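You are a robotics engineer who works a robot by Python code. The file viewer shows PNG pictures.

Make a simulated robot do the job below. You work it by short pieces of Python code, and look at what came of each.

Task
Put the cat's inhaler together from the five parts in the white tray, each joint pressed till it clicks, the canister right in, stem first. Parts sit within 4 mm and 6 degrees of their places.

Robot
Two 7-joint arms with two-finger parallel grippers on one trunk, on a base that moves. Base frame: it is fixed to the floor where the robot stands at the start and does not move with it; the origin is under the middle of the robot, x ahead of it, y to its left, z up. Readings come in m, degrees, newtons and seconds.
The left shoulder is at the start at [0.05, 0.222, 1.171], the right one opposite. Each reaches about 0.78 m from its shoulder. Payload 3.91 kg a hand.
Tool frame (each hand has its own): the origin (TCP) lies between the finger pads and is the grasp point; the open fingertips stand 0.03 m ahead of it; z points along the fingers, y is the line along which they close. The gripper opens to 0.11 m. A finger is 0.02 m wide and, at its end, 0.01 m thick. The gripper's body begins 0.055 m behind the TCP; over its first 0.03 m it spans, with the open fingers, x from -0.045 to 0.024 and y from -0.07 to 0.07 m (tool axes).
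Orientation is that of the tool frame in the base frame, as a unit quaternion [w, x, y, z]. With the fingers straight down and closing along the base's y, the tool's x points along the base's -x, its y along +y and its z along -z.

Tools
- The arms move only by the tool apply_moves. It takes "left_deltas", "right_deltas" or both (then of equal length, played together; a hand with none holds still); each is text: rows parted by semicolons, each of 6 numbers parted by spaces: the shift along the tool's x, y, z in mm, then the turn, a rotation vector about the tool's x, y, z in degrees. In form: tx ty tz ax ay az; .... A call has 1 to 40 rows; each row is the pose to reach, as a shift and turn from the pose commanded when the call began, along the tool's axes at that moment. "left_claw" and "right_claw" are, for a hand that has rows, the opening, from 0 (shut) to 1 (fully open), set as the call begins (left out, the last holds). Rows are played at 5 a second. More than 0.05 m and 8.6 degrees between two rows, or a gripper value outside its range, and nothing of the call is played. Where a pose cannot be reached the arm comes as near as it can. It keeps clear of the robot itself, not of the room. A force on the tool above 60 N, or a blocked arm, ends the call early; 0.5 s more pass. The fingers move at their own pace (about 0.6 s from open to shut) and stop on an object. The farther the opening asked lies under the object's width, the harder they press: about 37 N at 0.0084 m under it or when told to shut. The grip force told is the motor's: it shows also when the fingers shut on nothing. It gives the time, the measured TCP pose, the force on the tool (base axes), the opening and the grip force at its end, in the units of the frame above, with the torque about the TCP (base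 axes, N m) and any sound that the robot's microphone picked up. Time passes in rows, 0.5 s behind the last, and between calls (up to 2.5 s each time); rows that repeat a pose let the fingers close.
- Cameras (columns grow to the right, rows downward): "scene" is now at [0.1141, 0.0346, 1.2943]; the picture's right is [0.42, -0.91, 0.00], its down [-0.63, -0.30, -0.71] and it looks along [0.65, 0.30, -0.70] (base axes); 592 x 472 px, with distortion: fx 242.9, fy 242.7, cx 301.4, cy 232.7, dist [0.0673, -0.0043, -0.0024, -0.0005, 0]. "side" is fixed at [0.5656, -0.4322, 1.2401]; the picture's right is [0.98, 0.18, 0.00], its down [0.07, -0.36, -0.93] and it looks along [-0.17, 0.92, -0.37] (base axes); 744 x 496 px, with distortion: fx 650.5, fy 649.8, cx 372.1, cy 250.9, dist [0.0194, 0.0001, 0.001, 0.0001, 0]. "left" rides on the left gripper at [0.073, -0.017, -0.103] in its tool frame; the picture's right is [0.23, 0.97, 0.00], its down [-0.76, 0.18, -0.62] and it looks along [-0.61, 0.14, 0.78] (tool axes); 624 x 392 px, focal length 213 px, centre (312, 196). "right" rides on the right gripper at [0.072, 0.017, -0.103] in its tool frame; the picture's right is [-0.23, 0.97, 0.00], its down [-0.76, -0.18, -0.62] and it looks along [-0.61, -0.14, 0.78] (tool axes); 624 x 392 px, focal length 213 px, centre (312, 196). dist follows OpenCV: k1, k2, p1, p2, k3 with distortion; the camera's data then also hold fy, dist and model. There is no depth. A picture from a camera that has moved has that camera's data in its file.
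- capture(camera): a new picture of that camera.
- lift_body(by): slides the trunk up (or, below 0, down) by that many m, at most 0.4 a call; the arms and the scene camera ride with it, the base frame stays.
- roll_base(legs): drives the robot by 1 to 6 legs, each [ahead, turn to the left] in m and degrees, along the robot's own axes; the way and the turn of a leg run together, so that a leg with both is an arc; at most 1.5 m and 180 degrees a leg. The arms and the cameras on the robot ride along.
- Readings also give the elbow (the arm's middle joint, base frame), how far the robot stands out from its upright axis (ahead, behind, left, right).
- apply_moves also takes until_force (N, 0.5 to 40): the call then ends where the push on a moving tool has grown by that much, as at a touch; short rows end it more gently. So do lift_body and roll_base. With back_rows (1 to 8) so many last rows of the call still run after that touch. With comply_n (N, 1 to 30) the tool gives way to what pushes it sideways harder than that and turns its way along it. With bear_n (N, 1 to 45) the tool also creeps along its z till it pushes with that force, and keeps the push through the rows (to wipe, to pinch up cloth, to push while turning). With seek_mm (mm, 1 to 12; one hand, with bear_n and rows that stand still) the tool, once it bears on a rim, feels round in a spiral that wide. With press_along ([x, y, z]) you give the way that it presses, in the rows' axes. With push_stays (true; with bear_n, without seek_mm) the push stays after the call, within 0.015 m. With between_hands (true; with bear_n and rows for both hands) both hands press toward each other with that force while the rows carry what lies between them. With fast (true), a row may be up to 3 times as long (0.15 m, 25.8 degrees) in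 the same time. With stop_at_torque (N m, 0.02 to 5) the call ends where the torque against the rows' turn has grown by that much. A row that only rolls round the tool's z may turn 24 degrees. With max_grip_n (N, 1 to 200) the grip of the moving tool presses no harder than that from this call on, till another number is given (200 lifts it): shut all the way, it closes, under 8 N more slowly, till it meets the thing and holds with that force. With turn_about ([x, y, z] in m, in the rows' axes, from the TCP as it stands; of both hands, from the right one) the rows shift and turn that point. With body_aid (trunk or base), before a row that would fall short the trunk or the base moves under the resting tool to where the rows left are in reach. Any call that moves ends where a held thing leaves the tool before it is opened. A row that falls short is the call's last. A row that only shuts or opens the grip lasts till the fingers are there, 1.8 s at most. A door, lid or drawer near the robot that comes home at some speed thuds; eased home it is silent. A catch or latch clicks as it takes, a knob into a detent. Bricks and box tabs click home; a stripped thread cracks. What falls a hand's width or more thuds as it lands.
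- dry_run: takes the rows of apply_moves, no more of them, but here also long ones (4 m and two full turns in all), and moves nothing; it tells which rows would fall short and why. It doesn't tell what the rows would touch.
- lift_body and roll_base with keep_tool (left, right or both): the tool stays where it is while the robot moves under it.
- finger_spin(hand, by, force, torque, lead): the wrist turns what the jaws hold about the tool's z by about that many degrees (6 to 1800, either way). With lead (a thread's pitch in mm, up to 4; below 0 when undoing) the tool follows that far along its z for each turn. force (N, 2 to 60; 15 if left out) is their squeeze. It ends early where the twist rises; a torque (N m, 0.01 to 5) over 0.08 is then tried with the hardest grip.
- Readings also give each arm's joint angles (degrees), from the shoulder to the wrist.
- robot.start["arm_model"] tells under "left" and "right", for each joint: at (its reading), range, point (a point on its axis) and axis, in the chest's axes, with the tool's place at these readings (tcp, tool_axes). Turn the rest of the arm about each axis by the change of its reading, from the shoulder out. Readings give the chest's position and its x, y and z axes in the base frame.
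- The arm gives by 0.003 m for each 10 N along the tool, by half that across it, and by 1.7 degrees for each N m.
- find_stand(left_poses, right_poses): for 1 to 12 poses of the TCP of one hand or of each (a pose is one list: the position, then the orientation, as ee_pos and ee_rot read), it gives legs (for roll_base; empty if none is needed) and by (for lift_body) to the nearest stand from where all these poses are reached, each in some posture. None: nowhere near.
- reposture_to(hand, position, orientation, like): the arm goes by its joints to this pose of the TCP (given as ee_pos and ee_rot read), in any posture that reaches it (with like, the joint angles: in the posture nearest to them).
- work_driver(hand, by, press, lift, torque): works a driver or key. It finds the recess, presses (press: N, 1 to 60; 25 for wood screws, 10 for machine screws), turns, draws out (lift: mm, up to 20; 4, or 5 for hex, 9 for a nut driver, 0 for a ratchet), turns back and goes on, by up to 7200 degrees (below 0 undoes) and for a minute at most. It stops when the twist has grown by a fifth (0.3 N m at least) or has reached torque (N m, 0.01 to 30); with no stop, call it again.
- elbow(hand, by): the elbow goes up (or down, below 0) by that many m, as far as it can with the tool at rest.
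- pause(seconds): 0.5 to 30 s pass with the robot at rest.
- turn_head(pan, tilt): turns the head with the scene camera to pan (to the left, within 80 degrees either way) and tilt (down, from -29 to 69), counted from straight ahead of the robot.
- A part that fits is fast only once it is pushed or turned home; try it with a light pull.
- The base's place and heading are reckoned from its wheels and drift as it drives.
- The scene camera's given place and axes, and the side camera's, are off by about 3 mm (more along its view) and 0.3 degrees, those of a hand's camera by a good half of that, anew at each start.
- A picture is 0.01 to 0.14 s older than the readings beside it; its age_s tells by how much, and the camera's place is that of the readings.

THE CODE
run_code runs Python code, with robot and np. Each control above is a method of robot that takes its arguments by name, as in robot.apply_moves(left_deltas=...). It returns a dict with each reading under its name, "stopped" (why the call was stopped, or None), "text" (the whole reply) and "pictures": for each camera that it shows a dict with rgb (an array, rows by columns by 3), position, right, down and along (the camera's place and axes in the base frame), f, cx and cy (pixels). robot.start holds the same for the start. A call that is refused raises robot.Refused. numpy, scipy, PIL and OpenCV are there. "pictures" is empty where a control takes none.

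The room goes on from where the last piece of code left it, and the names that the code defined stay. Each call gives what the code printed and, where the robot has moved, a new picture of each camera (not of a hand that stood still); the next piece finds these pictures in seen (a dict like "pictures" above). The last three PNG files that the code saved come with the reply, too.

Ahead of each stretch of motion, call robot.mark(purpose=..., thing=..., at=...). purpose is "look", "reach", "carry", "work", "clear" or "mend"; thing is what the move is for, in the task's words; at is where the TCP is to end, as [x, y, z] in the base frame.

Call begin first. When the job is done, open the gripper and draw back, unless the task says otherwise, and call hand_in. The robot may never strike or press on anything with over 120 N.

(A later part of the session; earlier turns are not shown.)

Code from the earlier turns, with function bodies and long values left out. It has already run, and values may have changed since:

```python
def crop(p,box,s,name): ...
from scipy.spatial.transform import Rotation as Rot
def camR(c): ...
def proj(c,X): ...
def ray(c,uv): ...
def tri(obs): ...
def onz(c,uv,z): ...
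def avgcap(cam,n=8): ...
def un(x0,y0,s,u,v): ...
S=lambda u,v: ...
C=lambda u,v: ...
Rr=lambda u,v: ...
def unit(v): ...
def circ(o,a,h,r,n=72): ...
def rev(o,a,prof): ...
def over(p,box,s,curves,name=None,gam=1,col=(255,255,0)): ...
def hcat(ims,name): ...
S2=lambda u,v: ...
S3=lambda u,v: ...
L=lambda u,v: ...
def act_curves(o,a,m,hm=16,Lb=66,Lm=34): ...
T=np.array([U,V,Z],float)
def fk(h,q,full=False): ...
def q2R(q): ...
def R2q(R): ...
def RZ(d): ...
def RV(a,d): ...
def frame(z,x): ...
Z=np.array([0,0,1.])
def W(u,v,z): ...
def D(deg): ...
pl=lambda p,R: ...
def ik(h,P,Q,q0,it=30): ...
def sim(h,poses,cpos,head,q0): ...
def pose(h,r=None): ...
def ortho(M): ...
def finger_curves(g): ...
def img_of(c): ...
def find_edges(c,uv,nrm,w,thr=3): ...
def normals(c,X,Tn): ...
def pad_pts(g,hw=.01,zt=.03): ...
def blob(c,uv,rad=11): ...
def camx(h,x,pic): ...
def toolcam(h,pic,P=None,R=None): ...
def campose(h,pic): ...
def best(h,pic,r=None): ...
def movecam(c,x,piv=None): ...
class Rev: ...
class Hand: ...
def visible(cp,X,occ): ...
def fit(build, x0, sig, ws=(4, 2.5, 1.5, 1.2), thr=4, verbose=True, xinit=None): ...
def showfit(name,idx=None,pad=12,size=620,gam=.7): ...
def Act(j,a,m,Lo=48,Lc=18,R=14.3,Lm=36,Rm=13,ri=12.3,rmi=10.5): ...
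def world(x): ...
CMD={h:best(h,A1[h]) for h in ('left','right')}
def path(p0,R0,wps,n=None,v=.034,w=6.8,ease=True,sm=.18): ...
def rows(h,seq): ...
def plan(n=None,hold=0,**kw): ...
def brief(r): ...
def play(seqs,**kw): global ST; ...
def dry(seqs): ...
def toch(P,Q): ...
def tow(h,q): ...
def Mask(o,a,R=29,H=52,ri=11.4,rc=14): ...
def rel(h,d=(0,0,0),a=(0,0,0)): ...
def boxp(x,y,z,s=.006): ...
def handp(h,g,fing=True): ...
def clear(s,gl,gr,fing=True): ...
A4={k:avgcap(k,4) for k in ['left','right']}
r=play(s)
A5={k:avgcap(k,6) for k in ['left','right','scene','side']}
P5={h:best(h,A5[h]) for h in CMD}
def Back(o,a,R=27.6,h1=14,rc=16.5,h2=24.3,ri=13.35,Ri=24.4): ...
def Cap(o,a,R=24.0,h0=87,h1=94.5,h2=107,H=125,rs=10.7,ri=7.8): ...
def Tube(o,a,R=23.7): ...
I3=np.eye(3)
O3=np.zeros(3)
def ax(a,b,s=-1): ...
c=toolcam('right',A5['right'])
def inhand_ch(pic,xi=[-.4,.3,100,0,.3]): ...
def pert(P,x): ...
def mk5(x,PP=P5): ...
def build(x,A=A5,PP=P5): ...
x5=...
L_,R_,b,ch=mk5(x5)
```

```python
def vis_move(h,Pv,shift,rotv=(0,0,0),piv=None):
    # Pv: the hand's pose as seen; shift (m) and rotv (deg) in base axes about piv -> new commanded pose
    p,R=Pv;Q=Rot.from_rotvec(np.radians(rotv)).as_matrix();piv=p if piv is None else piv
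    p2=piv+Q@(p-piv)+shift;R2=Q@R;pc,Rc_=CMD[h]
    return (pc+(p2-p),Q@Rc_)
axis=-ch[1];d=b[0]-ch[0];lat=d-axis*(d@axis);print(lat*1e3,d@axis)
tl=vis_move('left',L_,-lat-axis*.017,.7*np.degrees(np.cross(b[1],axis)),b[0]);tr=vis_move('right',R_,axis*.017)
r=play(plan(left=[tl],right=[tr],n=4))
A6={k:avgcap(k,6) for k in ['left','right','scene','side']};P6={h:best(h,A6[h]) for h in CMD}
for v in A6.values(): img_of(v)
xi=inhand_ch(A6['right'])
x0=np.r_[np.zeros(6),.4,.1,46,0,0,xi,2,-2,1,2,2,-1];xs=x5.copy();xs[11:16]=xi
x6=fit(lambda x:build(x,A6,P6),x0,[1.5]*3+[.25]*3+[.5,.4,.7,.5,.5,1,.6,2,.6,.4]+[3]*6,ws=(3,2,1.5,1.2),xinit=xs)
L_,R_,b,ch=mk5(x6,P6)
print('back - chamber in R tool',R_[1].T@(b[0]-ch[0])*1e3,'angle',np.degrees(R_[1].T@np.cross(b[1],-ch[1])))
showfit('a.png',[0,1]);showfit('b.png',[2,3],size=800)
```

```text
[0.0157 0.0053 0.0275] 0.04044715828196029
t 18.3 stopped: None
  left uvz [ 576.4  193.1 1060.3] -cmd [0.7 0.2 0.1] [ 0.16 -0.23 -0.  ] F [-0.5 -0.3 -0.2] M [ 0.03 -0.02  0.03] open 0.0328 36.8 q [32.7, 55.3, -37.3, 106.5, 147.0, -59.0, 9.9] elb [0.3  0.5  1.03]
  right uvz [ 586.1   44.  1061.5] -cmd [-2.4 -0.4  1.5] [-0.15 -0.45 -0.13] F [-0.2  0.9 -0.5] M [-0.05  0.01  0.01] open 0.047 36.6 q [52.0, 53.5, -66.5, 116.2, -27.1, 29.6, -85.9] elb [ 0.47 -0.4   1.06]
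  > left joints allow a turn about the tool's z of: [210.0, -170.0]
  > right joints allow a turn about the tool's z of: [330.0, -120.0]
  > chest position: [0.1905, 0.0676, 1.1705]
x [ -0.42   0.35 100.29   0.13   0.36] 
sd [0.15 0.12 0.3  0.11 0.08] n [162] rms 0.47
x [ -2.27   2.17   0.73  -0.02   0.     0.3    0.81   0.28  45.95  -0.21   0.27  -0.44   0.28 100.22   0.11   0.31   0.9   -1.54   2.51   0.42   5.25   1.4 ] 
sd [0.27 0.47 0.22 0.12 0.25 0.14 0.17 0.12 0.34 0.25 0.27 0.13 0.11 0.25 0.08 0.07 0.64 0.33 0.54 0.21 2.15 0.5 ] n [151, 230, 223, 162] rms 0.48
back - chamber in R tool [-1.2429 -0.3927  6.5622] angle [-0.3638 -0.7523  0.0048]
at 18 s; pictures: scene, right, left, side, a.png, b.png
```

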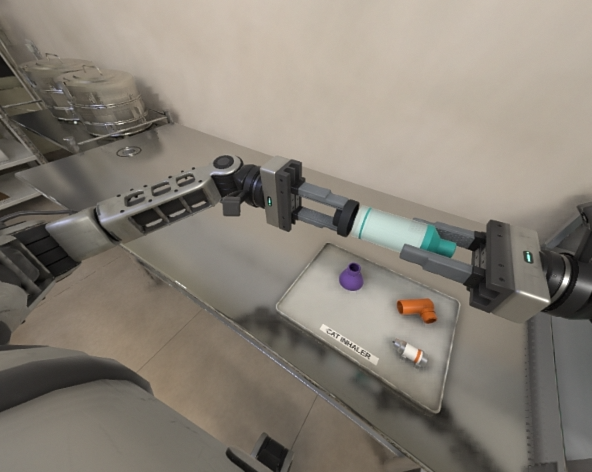

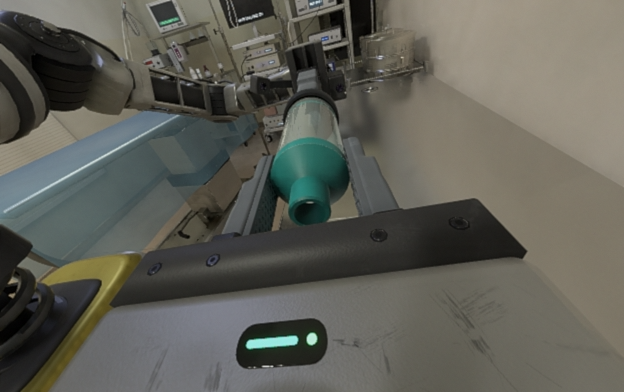

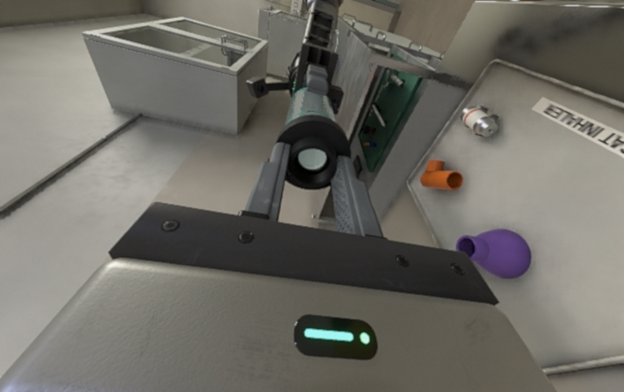

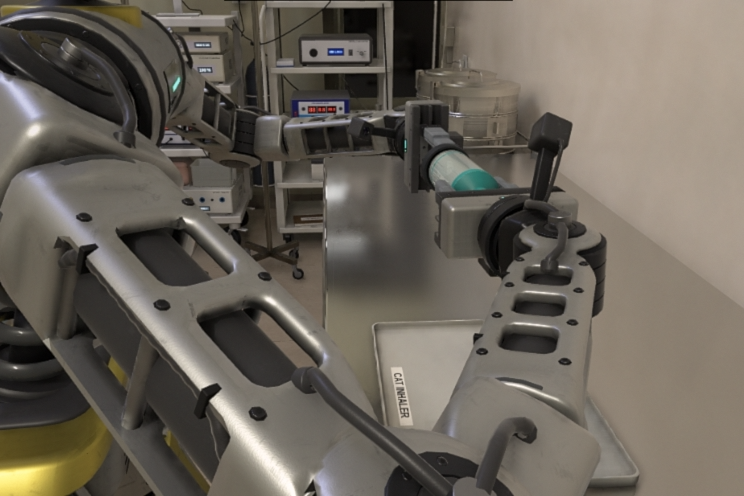

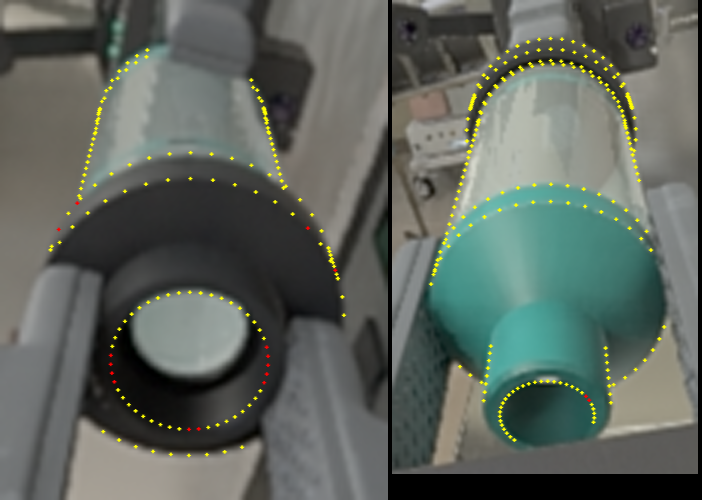

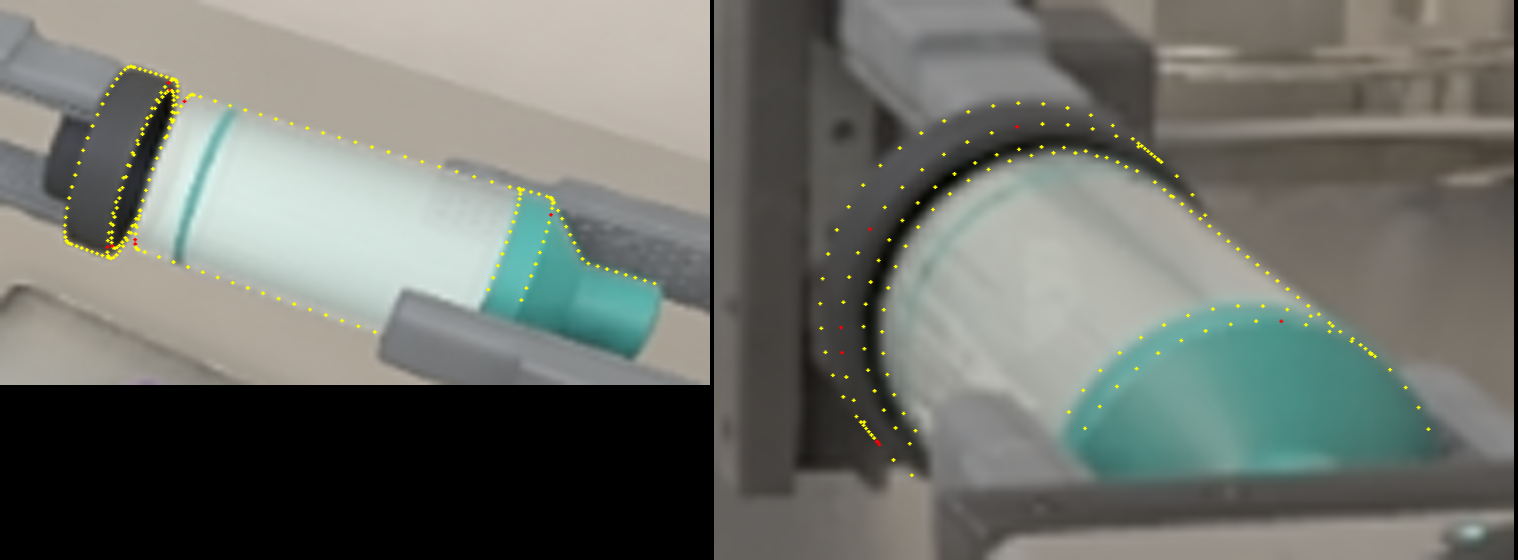

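```python
axis=-ch[1];d=b[0]-ch[0];lat=d-axis*(d@axis);print(T@lat*1e3,d@axis)
t0=vis_move('left',L_,-.9*lat,.5*np.degrees(np.cross(b[1],axis)),b[0])
seq=[(t0[0]-axis*k/1e3,t0[1]) for k in np.arange(2,23.1,1.5)]
robot.mark(purpose="work",thing="press the back piece onto the chamber till it clicks",at=seq[-1][0].tolist())
pl6,pr6=pose('left')[0],pose('right')[0];gap6=d@axis
r=play({'left':seq},until_force=8)
print('depth',((pl6-pose('left')[0])@axis+(pose('right')[0]-pr6)@axis-gap6)*1e3)
```

```text
[-0.416  -0.0341 -1.2588] 0.006557643885238271
t 21.1 stopped: stopped in row 12 (left hand): the force on the tool changed by as much as was asked; the commanded pose now lies on the row's line, as far along as the tool got
  left uvz [ 576.4  181.5 1060.9] -cmd [-1.6 11.6 -0.2] [ 0.3  -0.09  0.43] F [0.  0.6 0.1] M [ 0.02 -0.    0.01] open 0.0328 37.0 q [33.0, 54.2, -37.9, 107.7, 145.6, -56.9, 11.2] elb [0.3  0.49 1.02]
  right uvz [ 587.8   40.2 1059.7] -cmd [-0.7 -4.2 -0.3] [-0.3  -0.15 -0.44] F [-0.3 -0.9 -0.8] M [ 0.   -0.03  0.01] open 0.047 36.7 q [51.6, 54.0, -66.1, 116.0, -26.7, 30.1, -86.0] elb [ 0.46 -0.4   1.06]
  > left joints allow a turn about the tool's z of: [210.0, -170.0]
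  > chest position: [0.1906, 0.0675, 1.1705]
  > stopped in row 12 (left hand): the force on the tool changed by as much as was asked; the commanded pose now lies on the row's line, as far along as the tool got
depth 1.0220923822145929
at 21 s; pictures: scene, right, left, side
```

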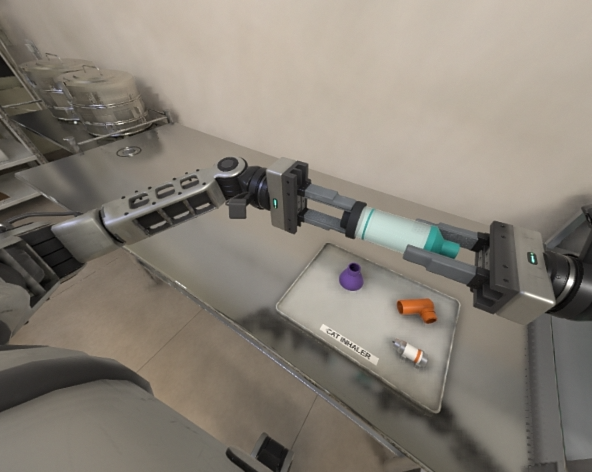

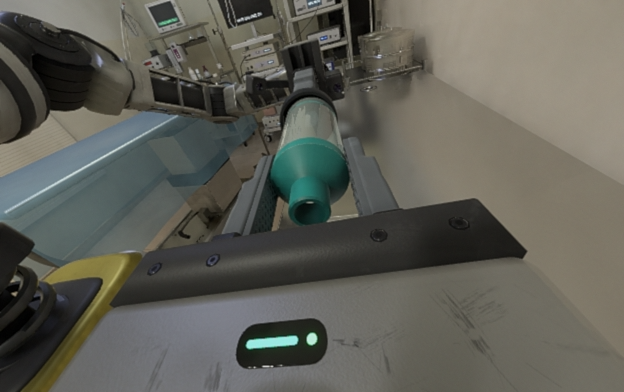

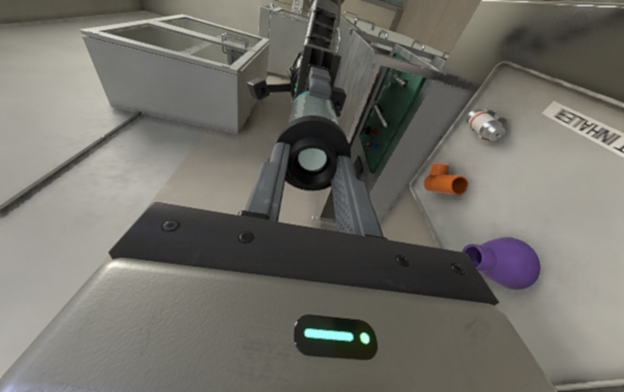

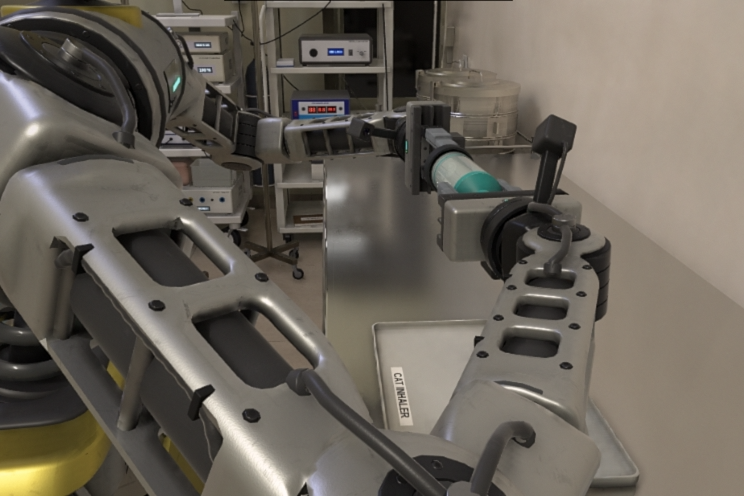

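```python
def meas_join(xprev):
    A={k:avgcap(k,6) for k in ['left','right','scene','side']};PP={h:best(h,A[h]) for h in CMD}
    for v in A.values(): img_of(v)
    xi=inhand_ch(A['right'],xprev[11:16])
    x0=np.r_[np.zeros(6),.4,.1,46,0,0,xi,2,-2,1,2,2,-1];xs=xprev.copy();xs[11:16]=xi
    x=fit(lambda x:build(x,A,PP),x0,[1.5]*3+[.25]*3+[.5,.4,.7,.5,.5,1,.6,2,.6,.4]+[3]*6,ws=(3,2,1.5,1.2),xinit=xs)
    L_,R_,b,ch=mk5(x,PP)
    print('back - chamber in R tool',R_[1].T@(b[0]-ch[0])*1e3,'angle',np.degrees(R_[1].T@np.cross(b[1],-ch[1])))
    return A,PP,x
A7,P7,x7=meas_join(x6)
for h in CMD: print(h,T@campose(h,A6[h])[0],T@campose(h,A7[h])[0])
hcat([over(A['right'],(275,78,345,135),9,[],gam=.55) for A in (A6,A7)],'a.png')
hcat([over(A['scene'],(330,192,390,252),10,[],gam=.8) for A in (A6,A7)],'b.png')
hcat([over(A['side'],(418,138,483,203),10,[],gam=.6) for A in (A6,A7)],'c.png')
```

```text
x [ -0.36   0.23 100.38   0.21   0.3 ] 
sd [0.15 0.12 0.31 0.11 0.08] n [161] rms 0.46
x [ -1.36   2.82  -0.31  -0.09  -0.01   0.21   0.52   0.08  45.29  -0.88   0.06  -0.3    0.24 100.12   0.16   0.28  -0.28  -1.26   2.73   1.06   4.66   0.41] 
sd [0.28 0.52 0.23 0.13 0.25 0.14 0.18 0.13 0.34 0.3  0.31 0.13 0.11 0.25 0.08 0.07 0.79 0.33 0.65 0.21 2.11 0.49] n [143, 224, 193, 168] rms 0.49
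back - chamber in R tool [ 1.4864 -2.0841 -0.5125] angle [-1.4845 -0.2874  0.0056]
left [0.5753 0.1948 1.0591] [0.5762 0.1822 1.0602]
right [0.5855 0.0438 1.062 ] [0.5886 0.0406 1.0589]
at 21 s; pictures: a.png, b.png, c.png
```

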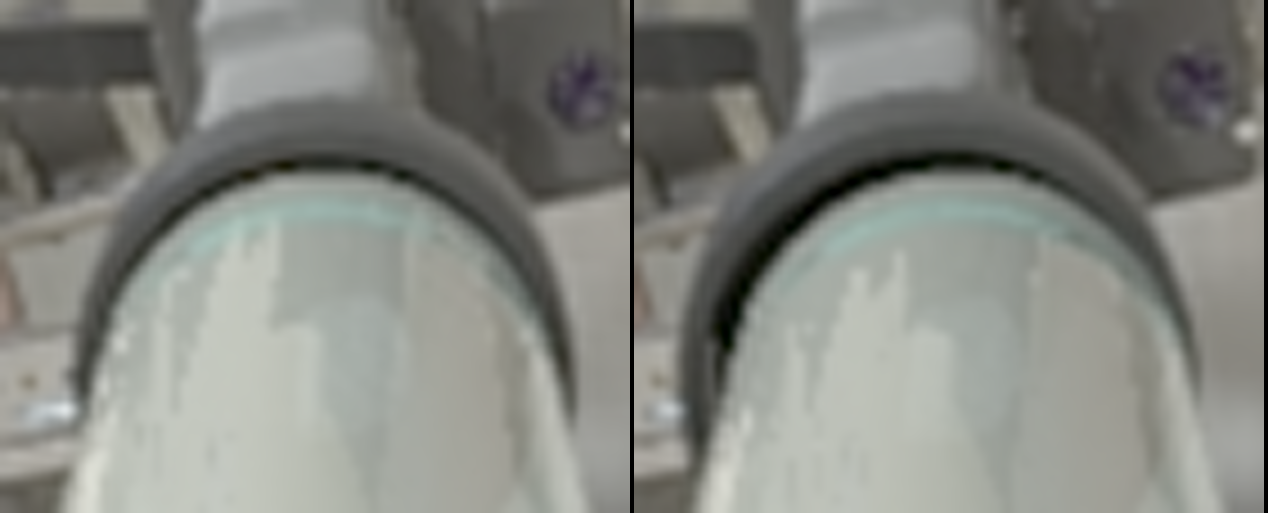

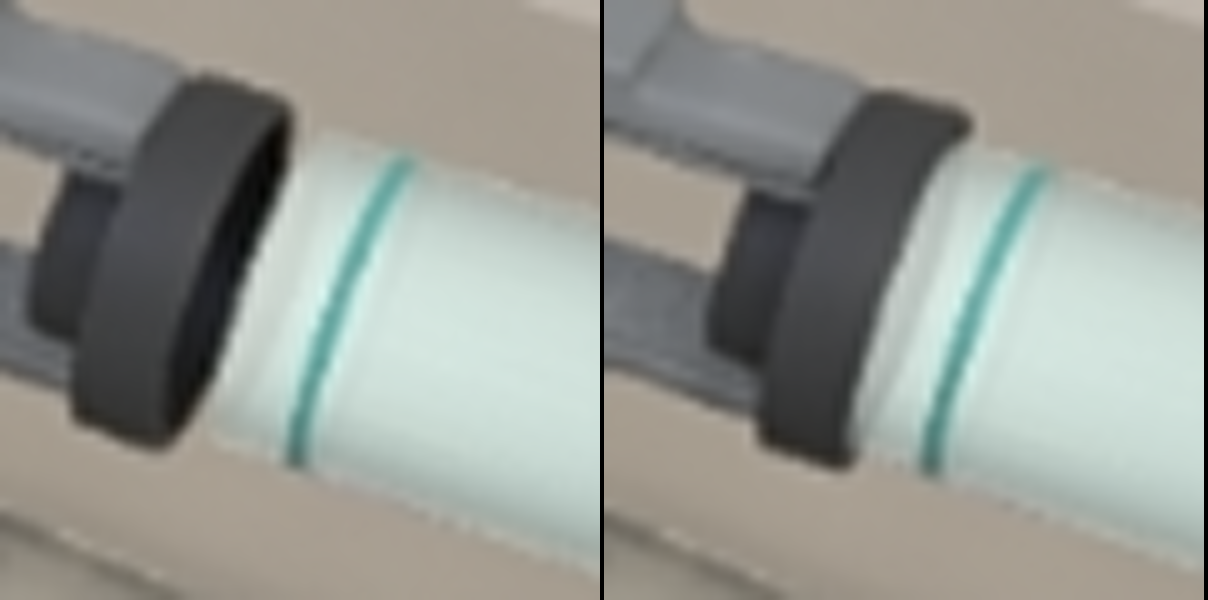

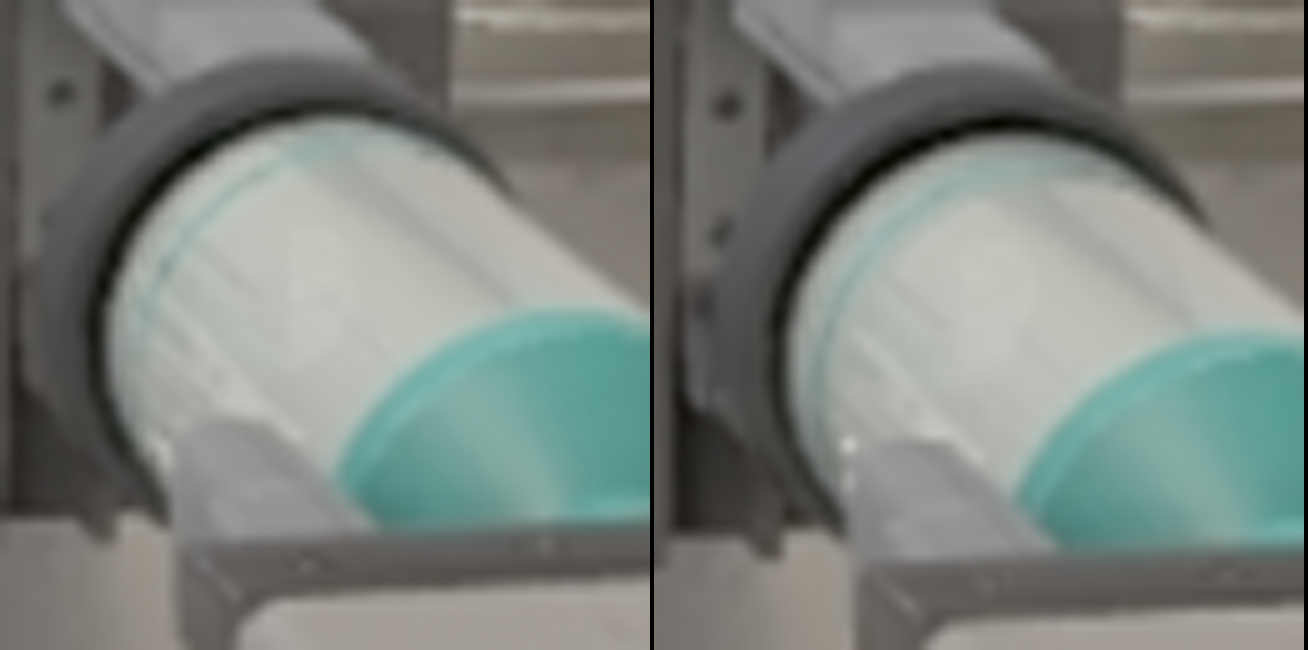

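```python
# command after the stop
CMD['left']=(P7['left'][0],CMD['left'][1]);CMD['right']=(P7['right'][0],CMD['right'][1])
L_,R_,b,ch=mk5(x7,P7)
axis=-ch[1];d=b[0]-ch[0];lat=d-axis*(d@axis);print(T@lat*1e3,d@axis)
t0=vis_move('left',L_,-lat+axis*.0003,.7*np.degrees(np.cross(b[1],axis)),b[0])
r=play(plan(left=[t0],n=3,ease=False))
A8,P8,x8=meas_join(x7)
hcat([over(A8['right'],(275,78,345,135),9,[],gam=.55),over(A8['scene'],(330,192,390,252),9,[],gam=.8)],'a.png')
```

```text
[-2.0807 -0.1557  1.4809] -0.0005183542623562794
t 21.9 stopped: None
  left uvz [ 577.5  182.1 1059.3] -cmd [-1.7 -0.2  0.4] [ 0.07 -0.21 -0.  ] F [-0.3  0.8 -0.4] M [-0.05 -0.03  0.02] open 0.0328 36.9 q [33.5, 53.0, -38.0, 106.0, 145.9, -59.2, 10.3] elb [0.31 0.49 1.02]
  right uvz [ 587.7   40.3 1059.6] -cmd [-0.5 -0.1  0.3] [-0.41 -0.14 -0.42] F [-1.3  0.1 -0.6] M [-0.08  0.   -0.01] open 0.047 36.5 q [51.7, 54.0, -66.2, 116.0, -26.8, 30.0, -86.0] elb [ 0.46 -0.4   1.06]
  > left joints allow a turn about the tool's z of: [210.0, -170.0]
  > chest position: [0.1907, 0.0676, 1.1705]
x [ -0.41   0.2  100.37   0.17   0.28] 
sd [0.15 0.12 0.3  0.11 0.08] n [162] rms 0.47
x [ -1.32   3.06   0.09  -0.14  -0.02   0.27   0.47   0.11  45.33  -0.84   0.23  -0.35   0.21 100.13   0.13   0.26   0.31  -1.32   2.4    0.99   5.84   0.14] 
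sd [0.28 0.51 0.22 0.13 0.25 0.16 0.18 0.13 0.34 0.31 0.31 0.13 0.11 0.25 0.08 0.07 0.69 0.32 0.58 0.21 2.15 0.51] n [141, 224, 192, 158] rms 0.50
back - chamber in R tool [ 0.5495 -2.0727 -0.6255] angle [ 0.0969 -0.0619  0.    ]
at 22 s; pictures: scene, side, a.png
```

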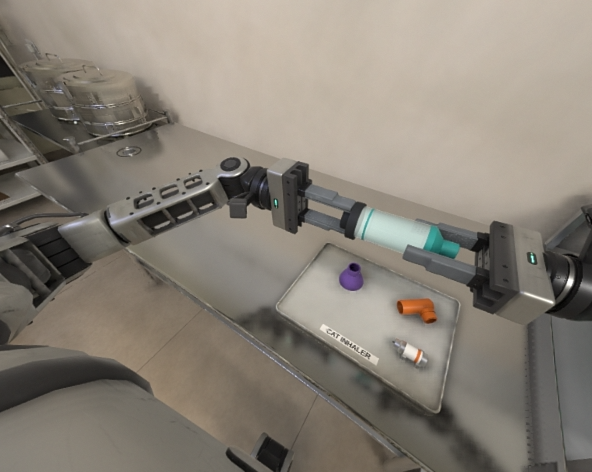

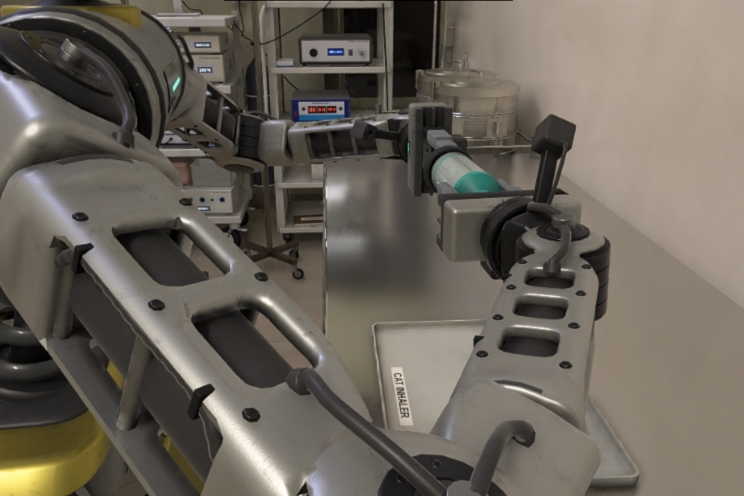

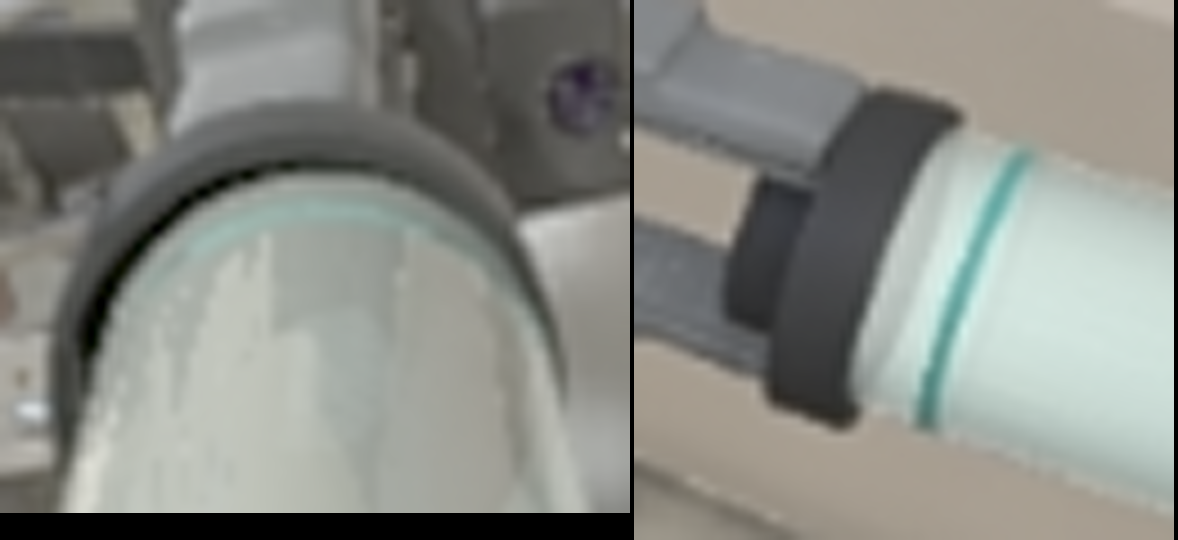

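```python
L_,R_,b,ch=mk5(x8,P8)
axis=-ch[1];d=b[0]-ch[0];lat=d-axis*(d@axis);print(T@lat*1e3,d@axis)
t0=vis_move('left',L_,-lat)
r=play(plan(left=[t0],n=2,ease=False))
A9,P9,x9=meas_join(x8)
hcat([over(A9['right'],(275,78,345,135),9,[],gam=.55),over(A9['scene'],(330,192,390,252),9,[],gam=.8)],'a.png')
```

```text
[-2.0658 -0.1561  0.544 ] -0.0006335486896773347
t 22.5 stopped: None
  left uvz [ 580.6  181.3 1058. ] -cmd [-0.7 -1.3 -0.3] [ 0.08 -0.12  0.08] F [-1.3 -0.4  0.7] M [-0.02 -0.03 -0.03] open 0.0328 37.0 q [34.0, 52.4, -38.3, 105.0, 145.7, -59.7, 10.3] elb [0.31 0.49 1.02]
  right uvz [ 588.    40.5 1059.6] -cmd [-0.2  0.1  0.3] [-0.3  -0.15 -0.53] F [ 0.8 -0.3 -0.5] M [-0.04  0.01 -0.04] open 0.047 36.9 q [51.7, 54.0, -66.3, 116.1, -26.9, 29.8, -85.9] elb [ 0.46 -0.4   1.06]
  > left joints allow a turn about the tool's z of: [210.0, -170.0]
  > chest position: [0.1906, 0.0676, 1.1705]
x [ -0.57   0.4  100.25   0.03   0.38] 
sd [0.15 0.12 0.3  0.11 0.08] n [163] rms 0.48
x [ -1.52   2.47  -0.38  -0.06  -0.     0.3    0.5    0.06  45.3   -0.92  -0.09  -0.54   0.31 100.21   0.03   0.31   0.7   -1.7    2.38   1.13   4.25   0.55] 
sd [0.27 0.57 0.23 0.13 0.25 0.15 0.17 0.13 0.34 0.3  0.31 0.16 0.12 0.25 0.1  0.07 1.01 0.34 0.82 0.2  2.13 0.51] n [146, 224, 180, 156] rms 0.48
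back - chamber in R tool [-0.7073  0.2406 -1.4589] angle [-0.2265  0.0547 -0.0002]
at 23 s; pictures: scene, left, side, a.png
```

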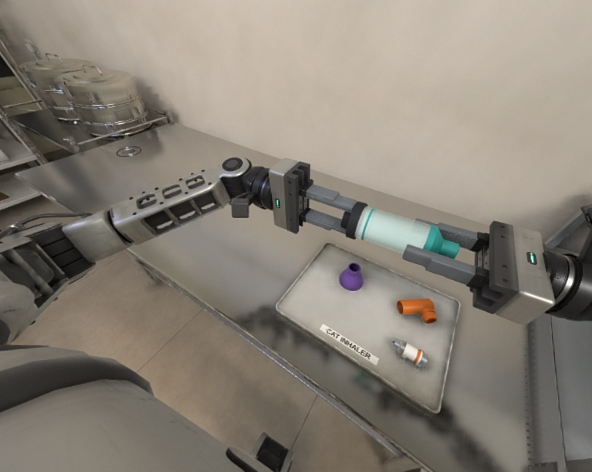

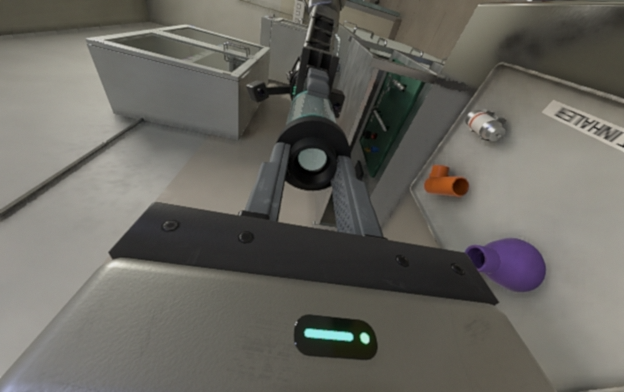

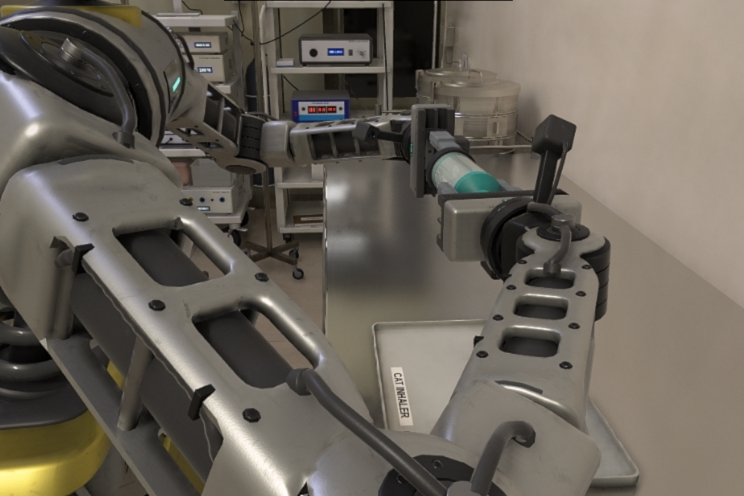

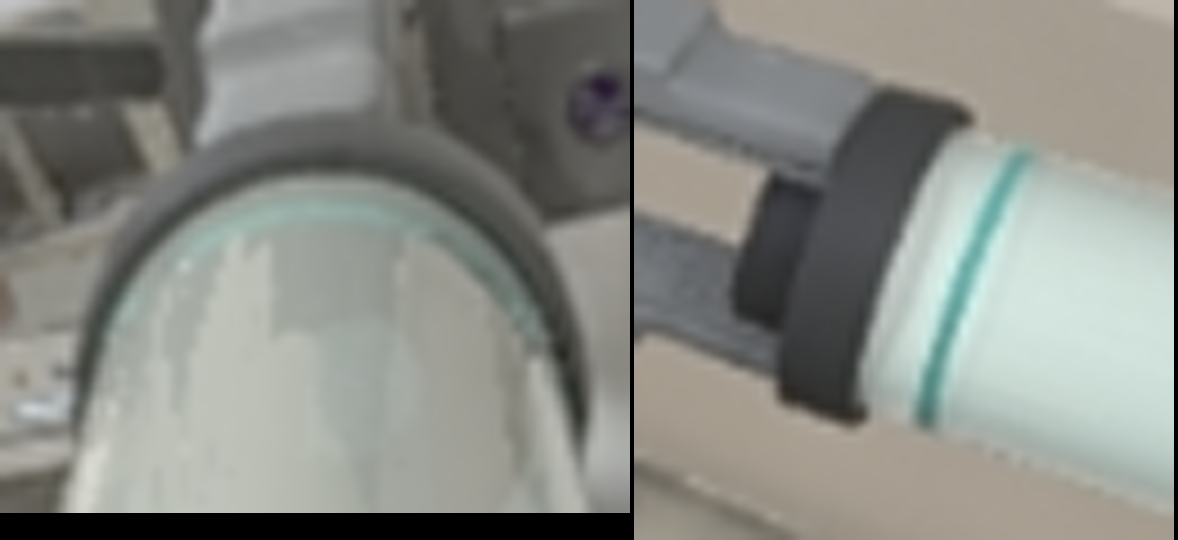

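```python
L_,R_,b,ch=mk5(x9,P9);axis=unit(-ch[1]+b[1]);d=b[0]-ch[0];gap9=d@axis;pl9,pr9=pose('left')[0],pose('right')[0]
p,R=CMD['left'];seq=[(p+Z*.0004-axis*k/1e3,R) for k in np.arange(1.5,13.6,1.5)]
r=play({'left':seq},until_force=18)
print('depth',((pl9-pose('left')[0])@axis+(pose('right')[0]-pr9)@axis-gap9)*1e3)
```

```text
t 24.5 stopped: None
  left uvz [ 582.3  171.7 1059.8] -cmd [0.  2.6 1. ] [ 0.07 -0.21 -0.  ] F [-1.3  6.3 -1.2] M [ 0.03 -0.06 -0.09] open 0.0328 37.0 q [34.7, 51.2, -39.1, 105.7, 144.3, -58.2, 11.5] elb [0.31 0.48 1.02]
  right uvz [ 589.7   37.7 1059.1] -cmd [ 1.5 -2.7 -0.2] [-0.12 -0.11 -0.6 ] F [ 1.6 -5.6  0.6] M [ 0.06  0.02 -0.07] open 0.047 36.7 q [51.3, 54.3, -65.8, 116.0, -26.4, 30.2, -86.3] elb [ 0.46 -0.4   1.06]
  > left joints allow a turn about the tool's z of: [210.0, -170.0]
  > chest position: [0.1906, 0.0675, 1.1705]
depth 8.23814768021906
at 25 s; pictures: scene, right, left, side
```

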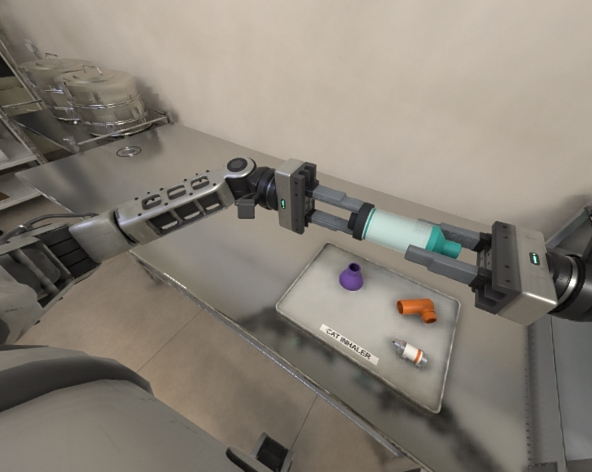

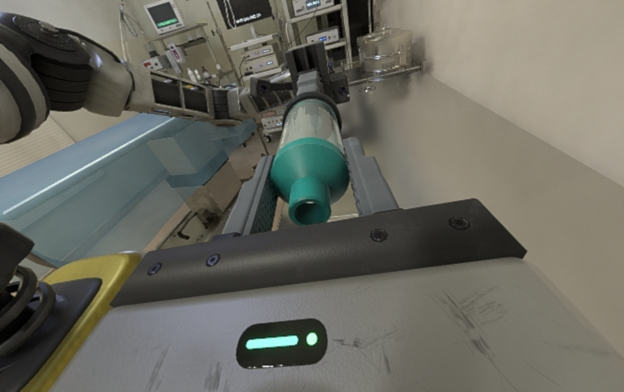

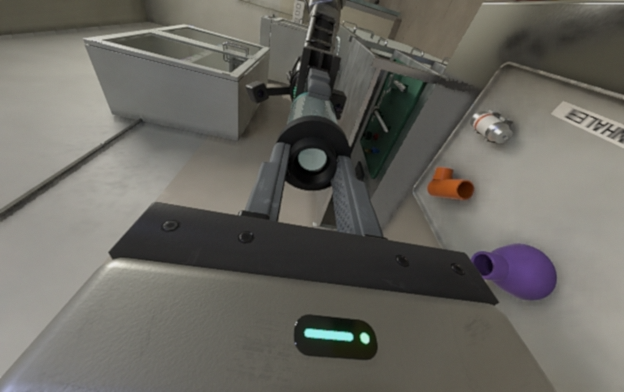

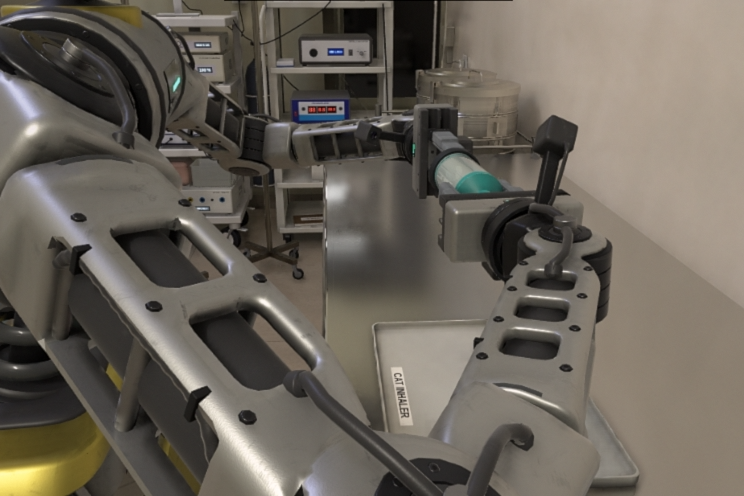

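```python
p,R=CMD['left'];seq=[(p-axis*k/1e3,R) for k in np.arange(1.5,10.6,1.5)]
r=play({'left':seq},until_force=22)
print('depth',((pl9-pose('left')[0])@axis+(pose('right')[0]-pr9)@axis-gap9)*1e3)
over(avgcap('scene',4),(335,192,475,272),8,[],'a.png',gam=.8)
```

```text
t 26.1 stopped: None
  left uvz [ 583.   166.7 1059.2] -cmd [-0.   8.1  0.3] [ 0.04 -0.53  0.16] F [-3.3 18.3  0.1] M [-0.06 -0.   -0.18] open 0.0328 37.6 q [35.0, 50.4, -39.5, 105.7, 143.5, -57.4, 11.9] elb [0.32 0.48 1.02]
  right uvz [ 591.6   34.3 1059.7] -cmd [ 3.4 -6.   0.4] [-0.13 -0.22 -0.71] F [  2.6 -18.8  -0.2] M [ 0.08  0.02 -0.09] open 0.047 36.9 q [51.0, 54.9, -65.3, 115.9, -26.1, 30.7, -86.6] elb [ 0.46 -0.41  1.06]
  > left joints allow a turn about the tool's z of: [210.0, -170.0]
  > chest position: [0.1906, 0.0675, 1.1705]
  > heard: snap
depth 9.718219562629393
at 26 s; pictures: scene, right, left, side, a.png
```

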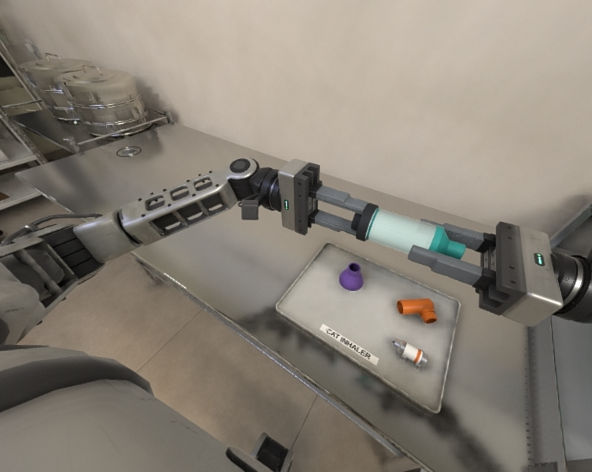

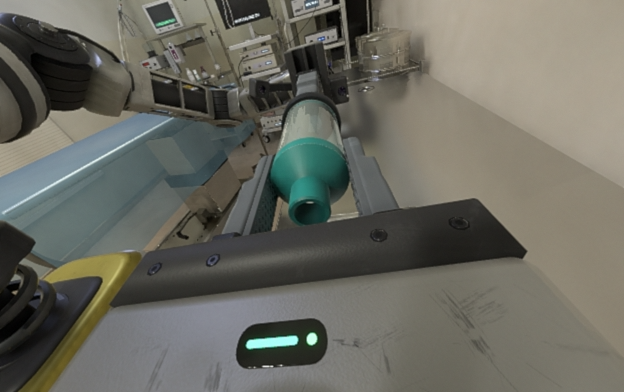

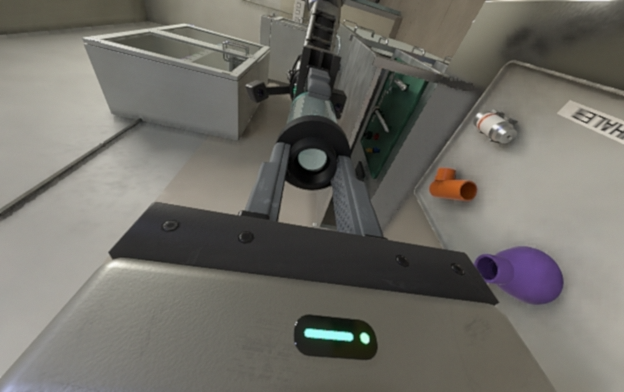

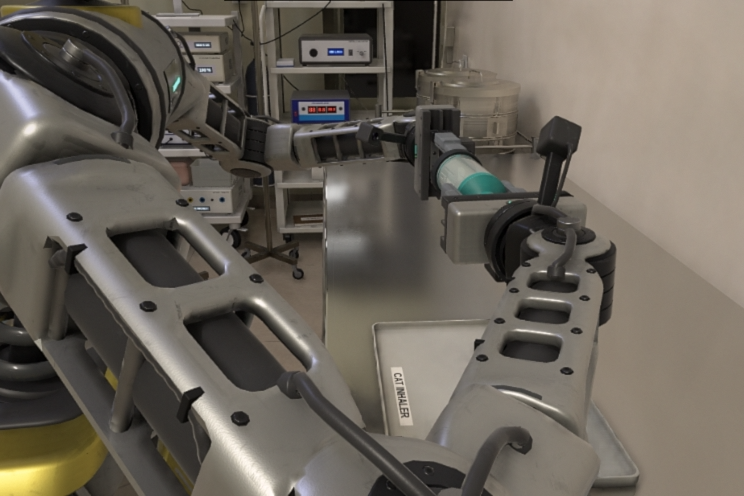

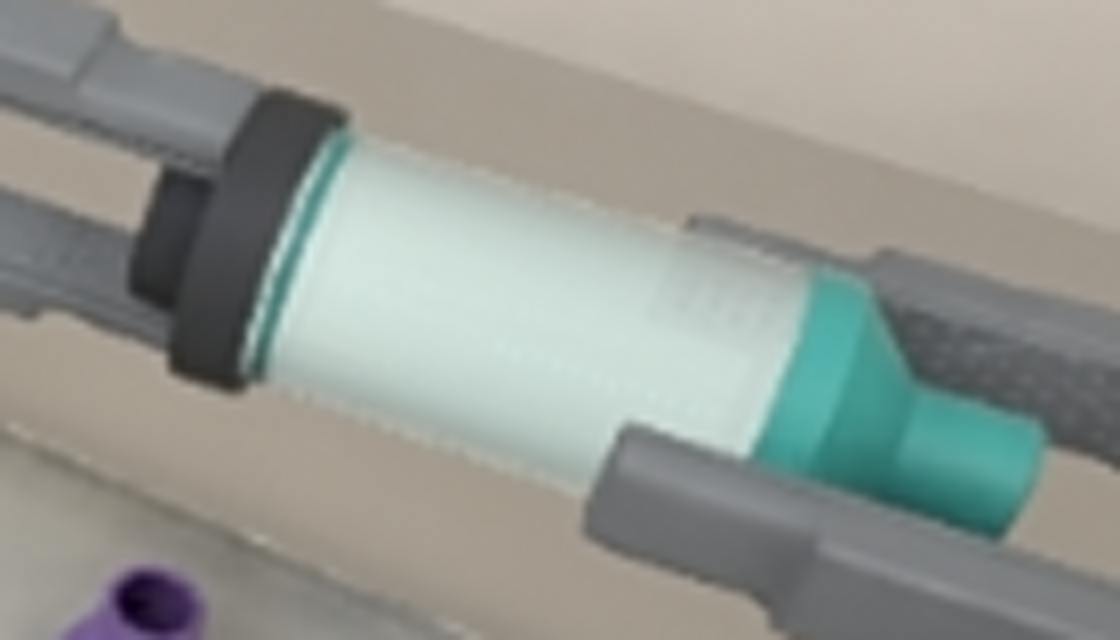

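```python
p,R=CMD['left'];t=(p+axis*.018,R)
robot.mark(purpose="work",thing="light pull on the back piece to check the joint",at=t[0].tolist())
r=play(plan(left=[t],n=5,ease=False))
print('depth',((pl9-pose('left')[0])@axis+(pose('right')[0]-pr9)@axis-gap9)*1e3)
A10,P10,x10=meas_join(x9)
over(A10['scene'],(325,187,465,267),8,[],'a.png',gam=.8)
```

```text
t 27.4 stopped: None
  left uvz [ 581.   174.2 1059. ] -cmd [-0.7 -2.4  0.2] [ 0.07 -0.29  0.08] F [-1.6 -2.6  0.5] M [ 0.02 -0.01  0.01] open 0.0328 36.6 q [34.2, 51.3, -38.5, 105.6, 144.3, -58.6, 11.4] elb [0.31 0.48 1.02]
  right uvz [ 587.6   42.6 1060.3] -cmd [-0.6  2.2  1. ] [-0.18 -0.16 -0.78] F [ 2.5  3.  -0.1] M [-0.01  0.03 -0.3 ] open 0.047 35.7 q [51.6, 53.9, -66.3, 116.3, -26.9, 29.2, -85.9] elb [ 0.46 -0.4   1.06]
  > left joints allow a turn about the tool's z of: [210.0, -170.0]
  > chest position: [0.1905, 0.0676, 1.1705]
depth 10.661827093420104
x [ -1.22   0.19 100.19  -0.33   0.25] 
sd [0.25 0.17 0.3  0.16 0.1 ] n [161] rms 0.55
x [ -2.57   3.37   0.33  -0.07  -0.     0.32   0.81   0.1   45.44  -0.44  -0.11  -0.35   0.41 100.21   0.15   0.37  -0.67  -0.98   2.83  -0.39   4.45   1.17] 
sd [0.27 0.54 0.23 0.13 0.25 0.15 0.17 0.13 0.33 0.27 0.29 0.21 0.14 0.26 0.13 0.08 1.03 0.35 0.84 0.21 2.24 0.54] n [143, 214, 177, 142] rms 0.48
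back - chamber in R tool [-0.4394 -0.0637 -9.6176] angle [-0.1301  0.3922 -0.0022]
at 27 s; pictures: scene, right, left, side, a.png
```

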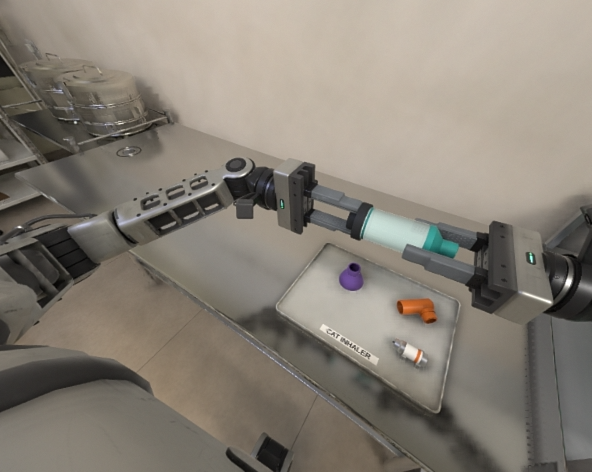

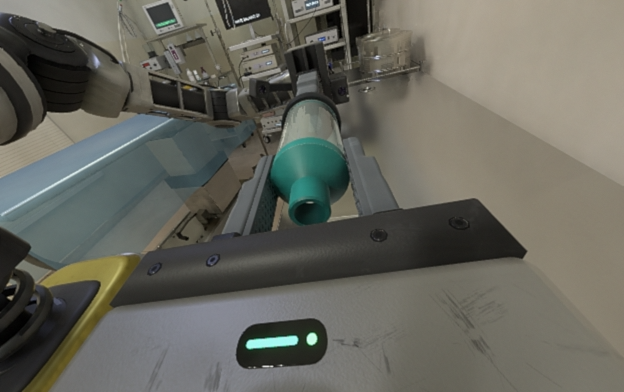

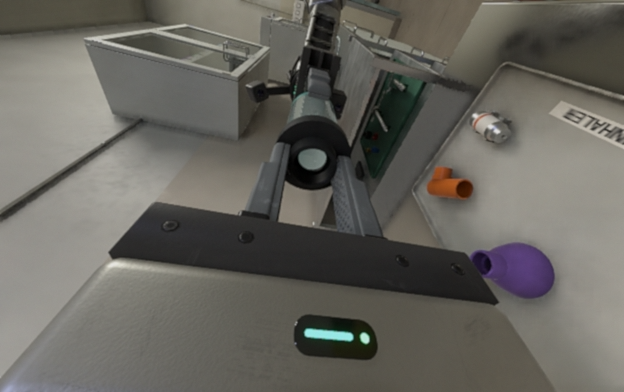

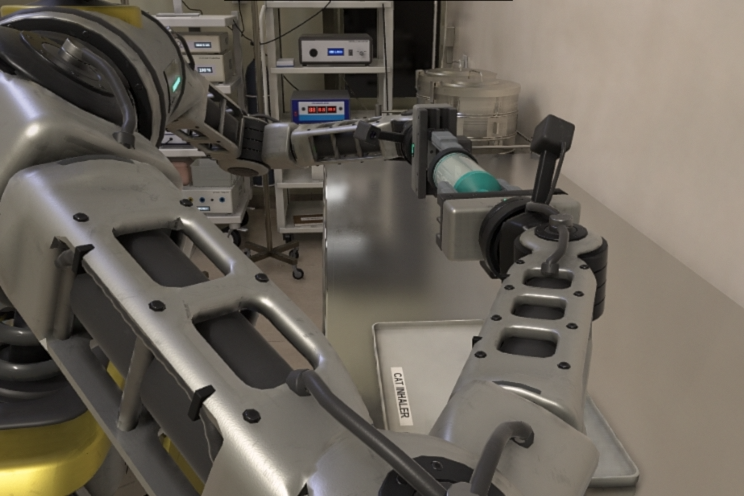

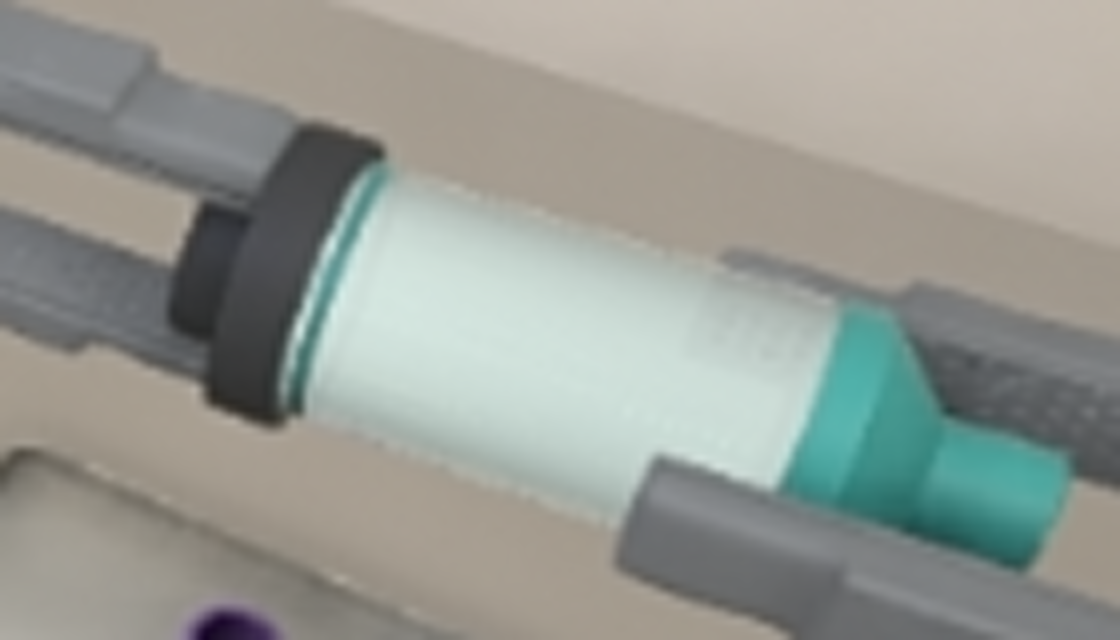

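```python
t=rel('right',(8,0,-45))
robot.mark(purpose="clear",thing="chamber (now held by the left hand)",at=t[0].tolist())
s=plan(right=[t],n=4);s['right']=[CMD['right']]*2+s['right']
r=play(s,right_claw=.068/.11)
A11={k:avgcap(k,4) for k in ['left','right','scene']}
over(A11['scene'],(305,177,465,277),7,[],'a.png',gam=.8)
c=toolcam('left',A11['left'])
xk=fit(lambda x:[(c,[Back(x[:3]/1e3,ax(*x[3:5]))],[Hand(O3,I3,.033)])],[0,0,45.5,0,0],[2,2,2,2,2],ws=(3,2,1.5),thr=3)
```

```text
t 29.2 stopped: None
  left uvz [ 582.5  175.1 1059.8] -cmd [ 0.8 -1.4  1. ] [ 0.07 -0.29  0.08] F [ 0.4 -0.5 -0.5] M [ 0.03  0.   -0.01] open 0.0328 36.9 q [34.2, 51.6, -38.3, 105.5, 144.5, -58.9, 11.4] elb [0.31 0.48 1.02]
  right uvz [ 591.3   -4.6 1067. ] -cmd [-0.9 -0.1 -0.3] [-0.36 -0.2  -0.13] F [ 0.2  0.4 -0.2] M [ 0.   -0.03 -0.02] open 0.0681 0.2 q [47.8, 61.2, -60.6, 116.6, -22.2, 36.8, -88.6] elb [ 0.44 -0.43  1.07]
  > right joints allow a turn about the tool's z of: [320.0, -120.0]
  > chest position: [0.1906, 0.0675, 1.1705]
x [ 0.06  0.53 46.5  -1.55  0.54] 
sd [0.21 0.17 0.43 0.37 0.56] n [99] rms 0.49
at 29 s; pictures: scene, right, side, a.png
```

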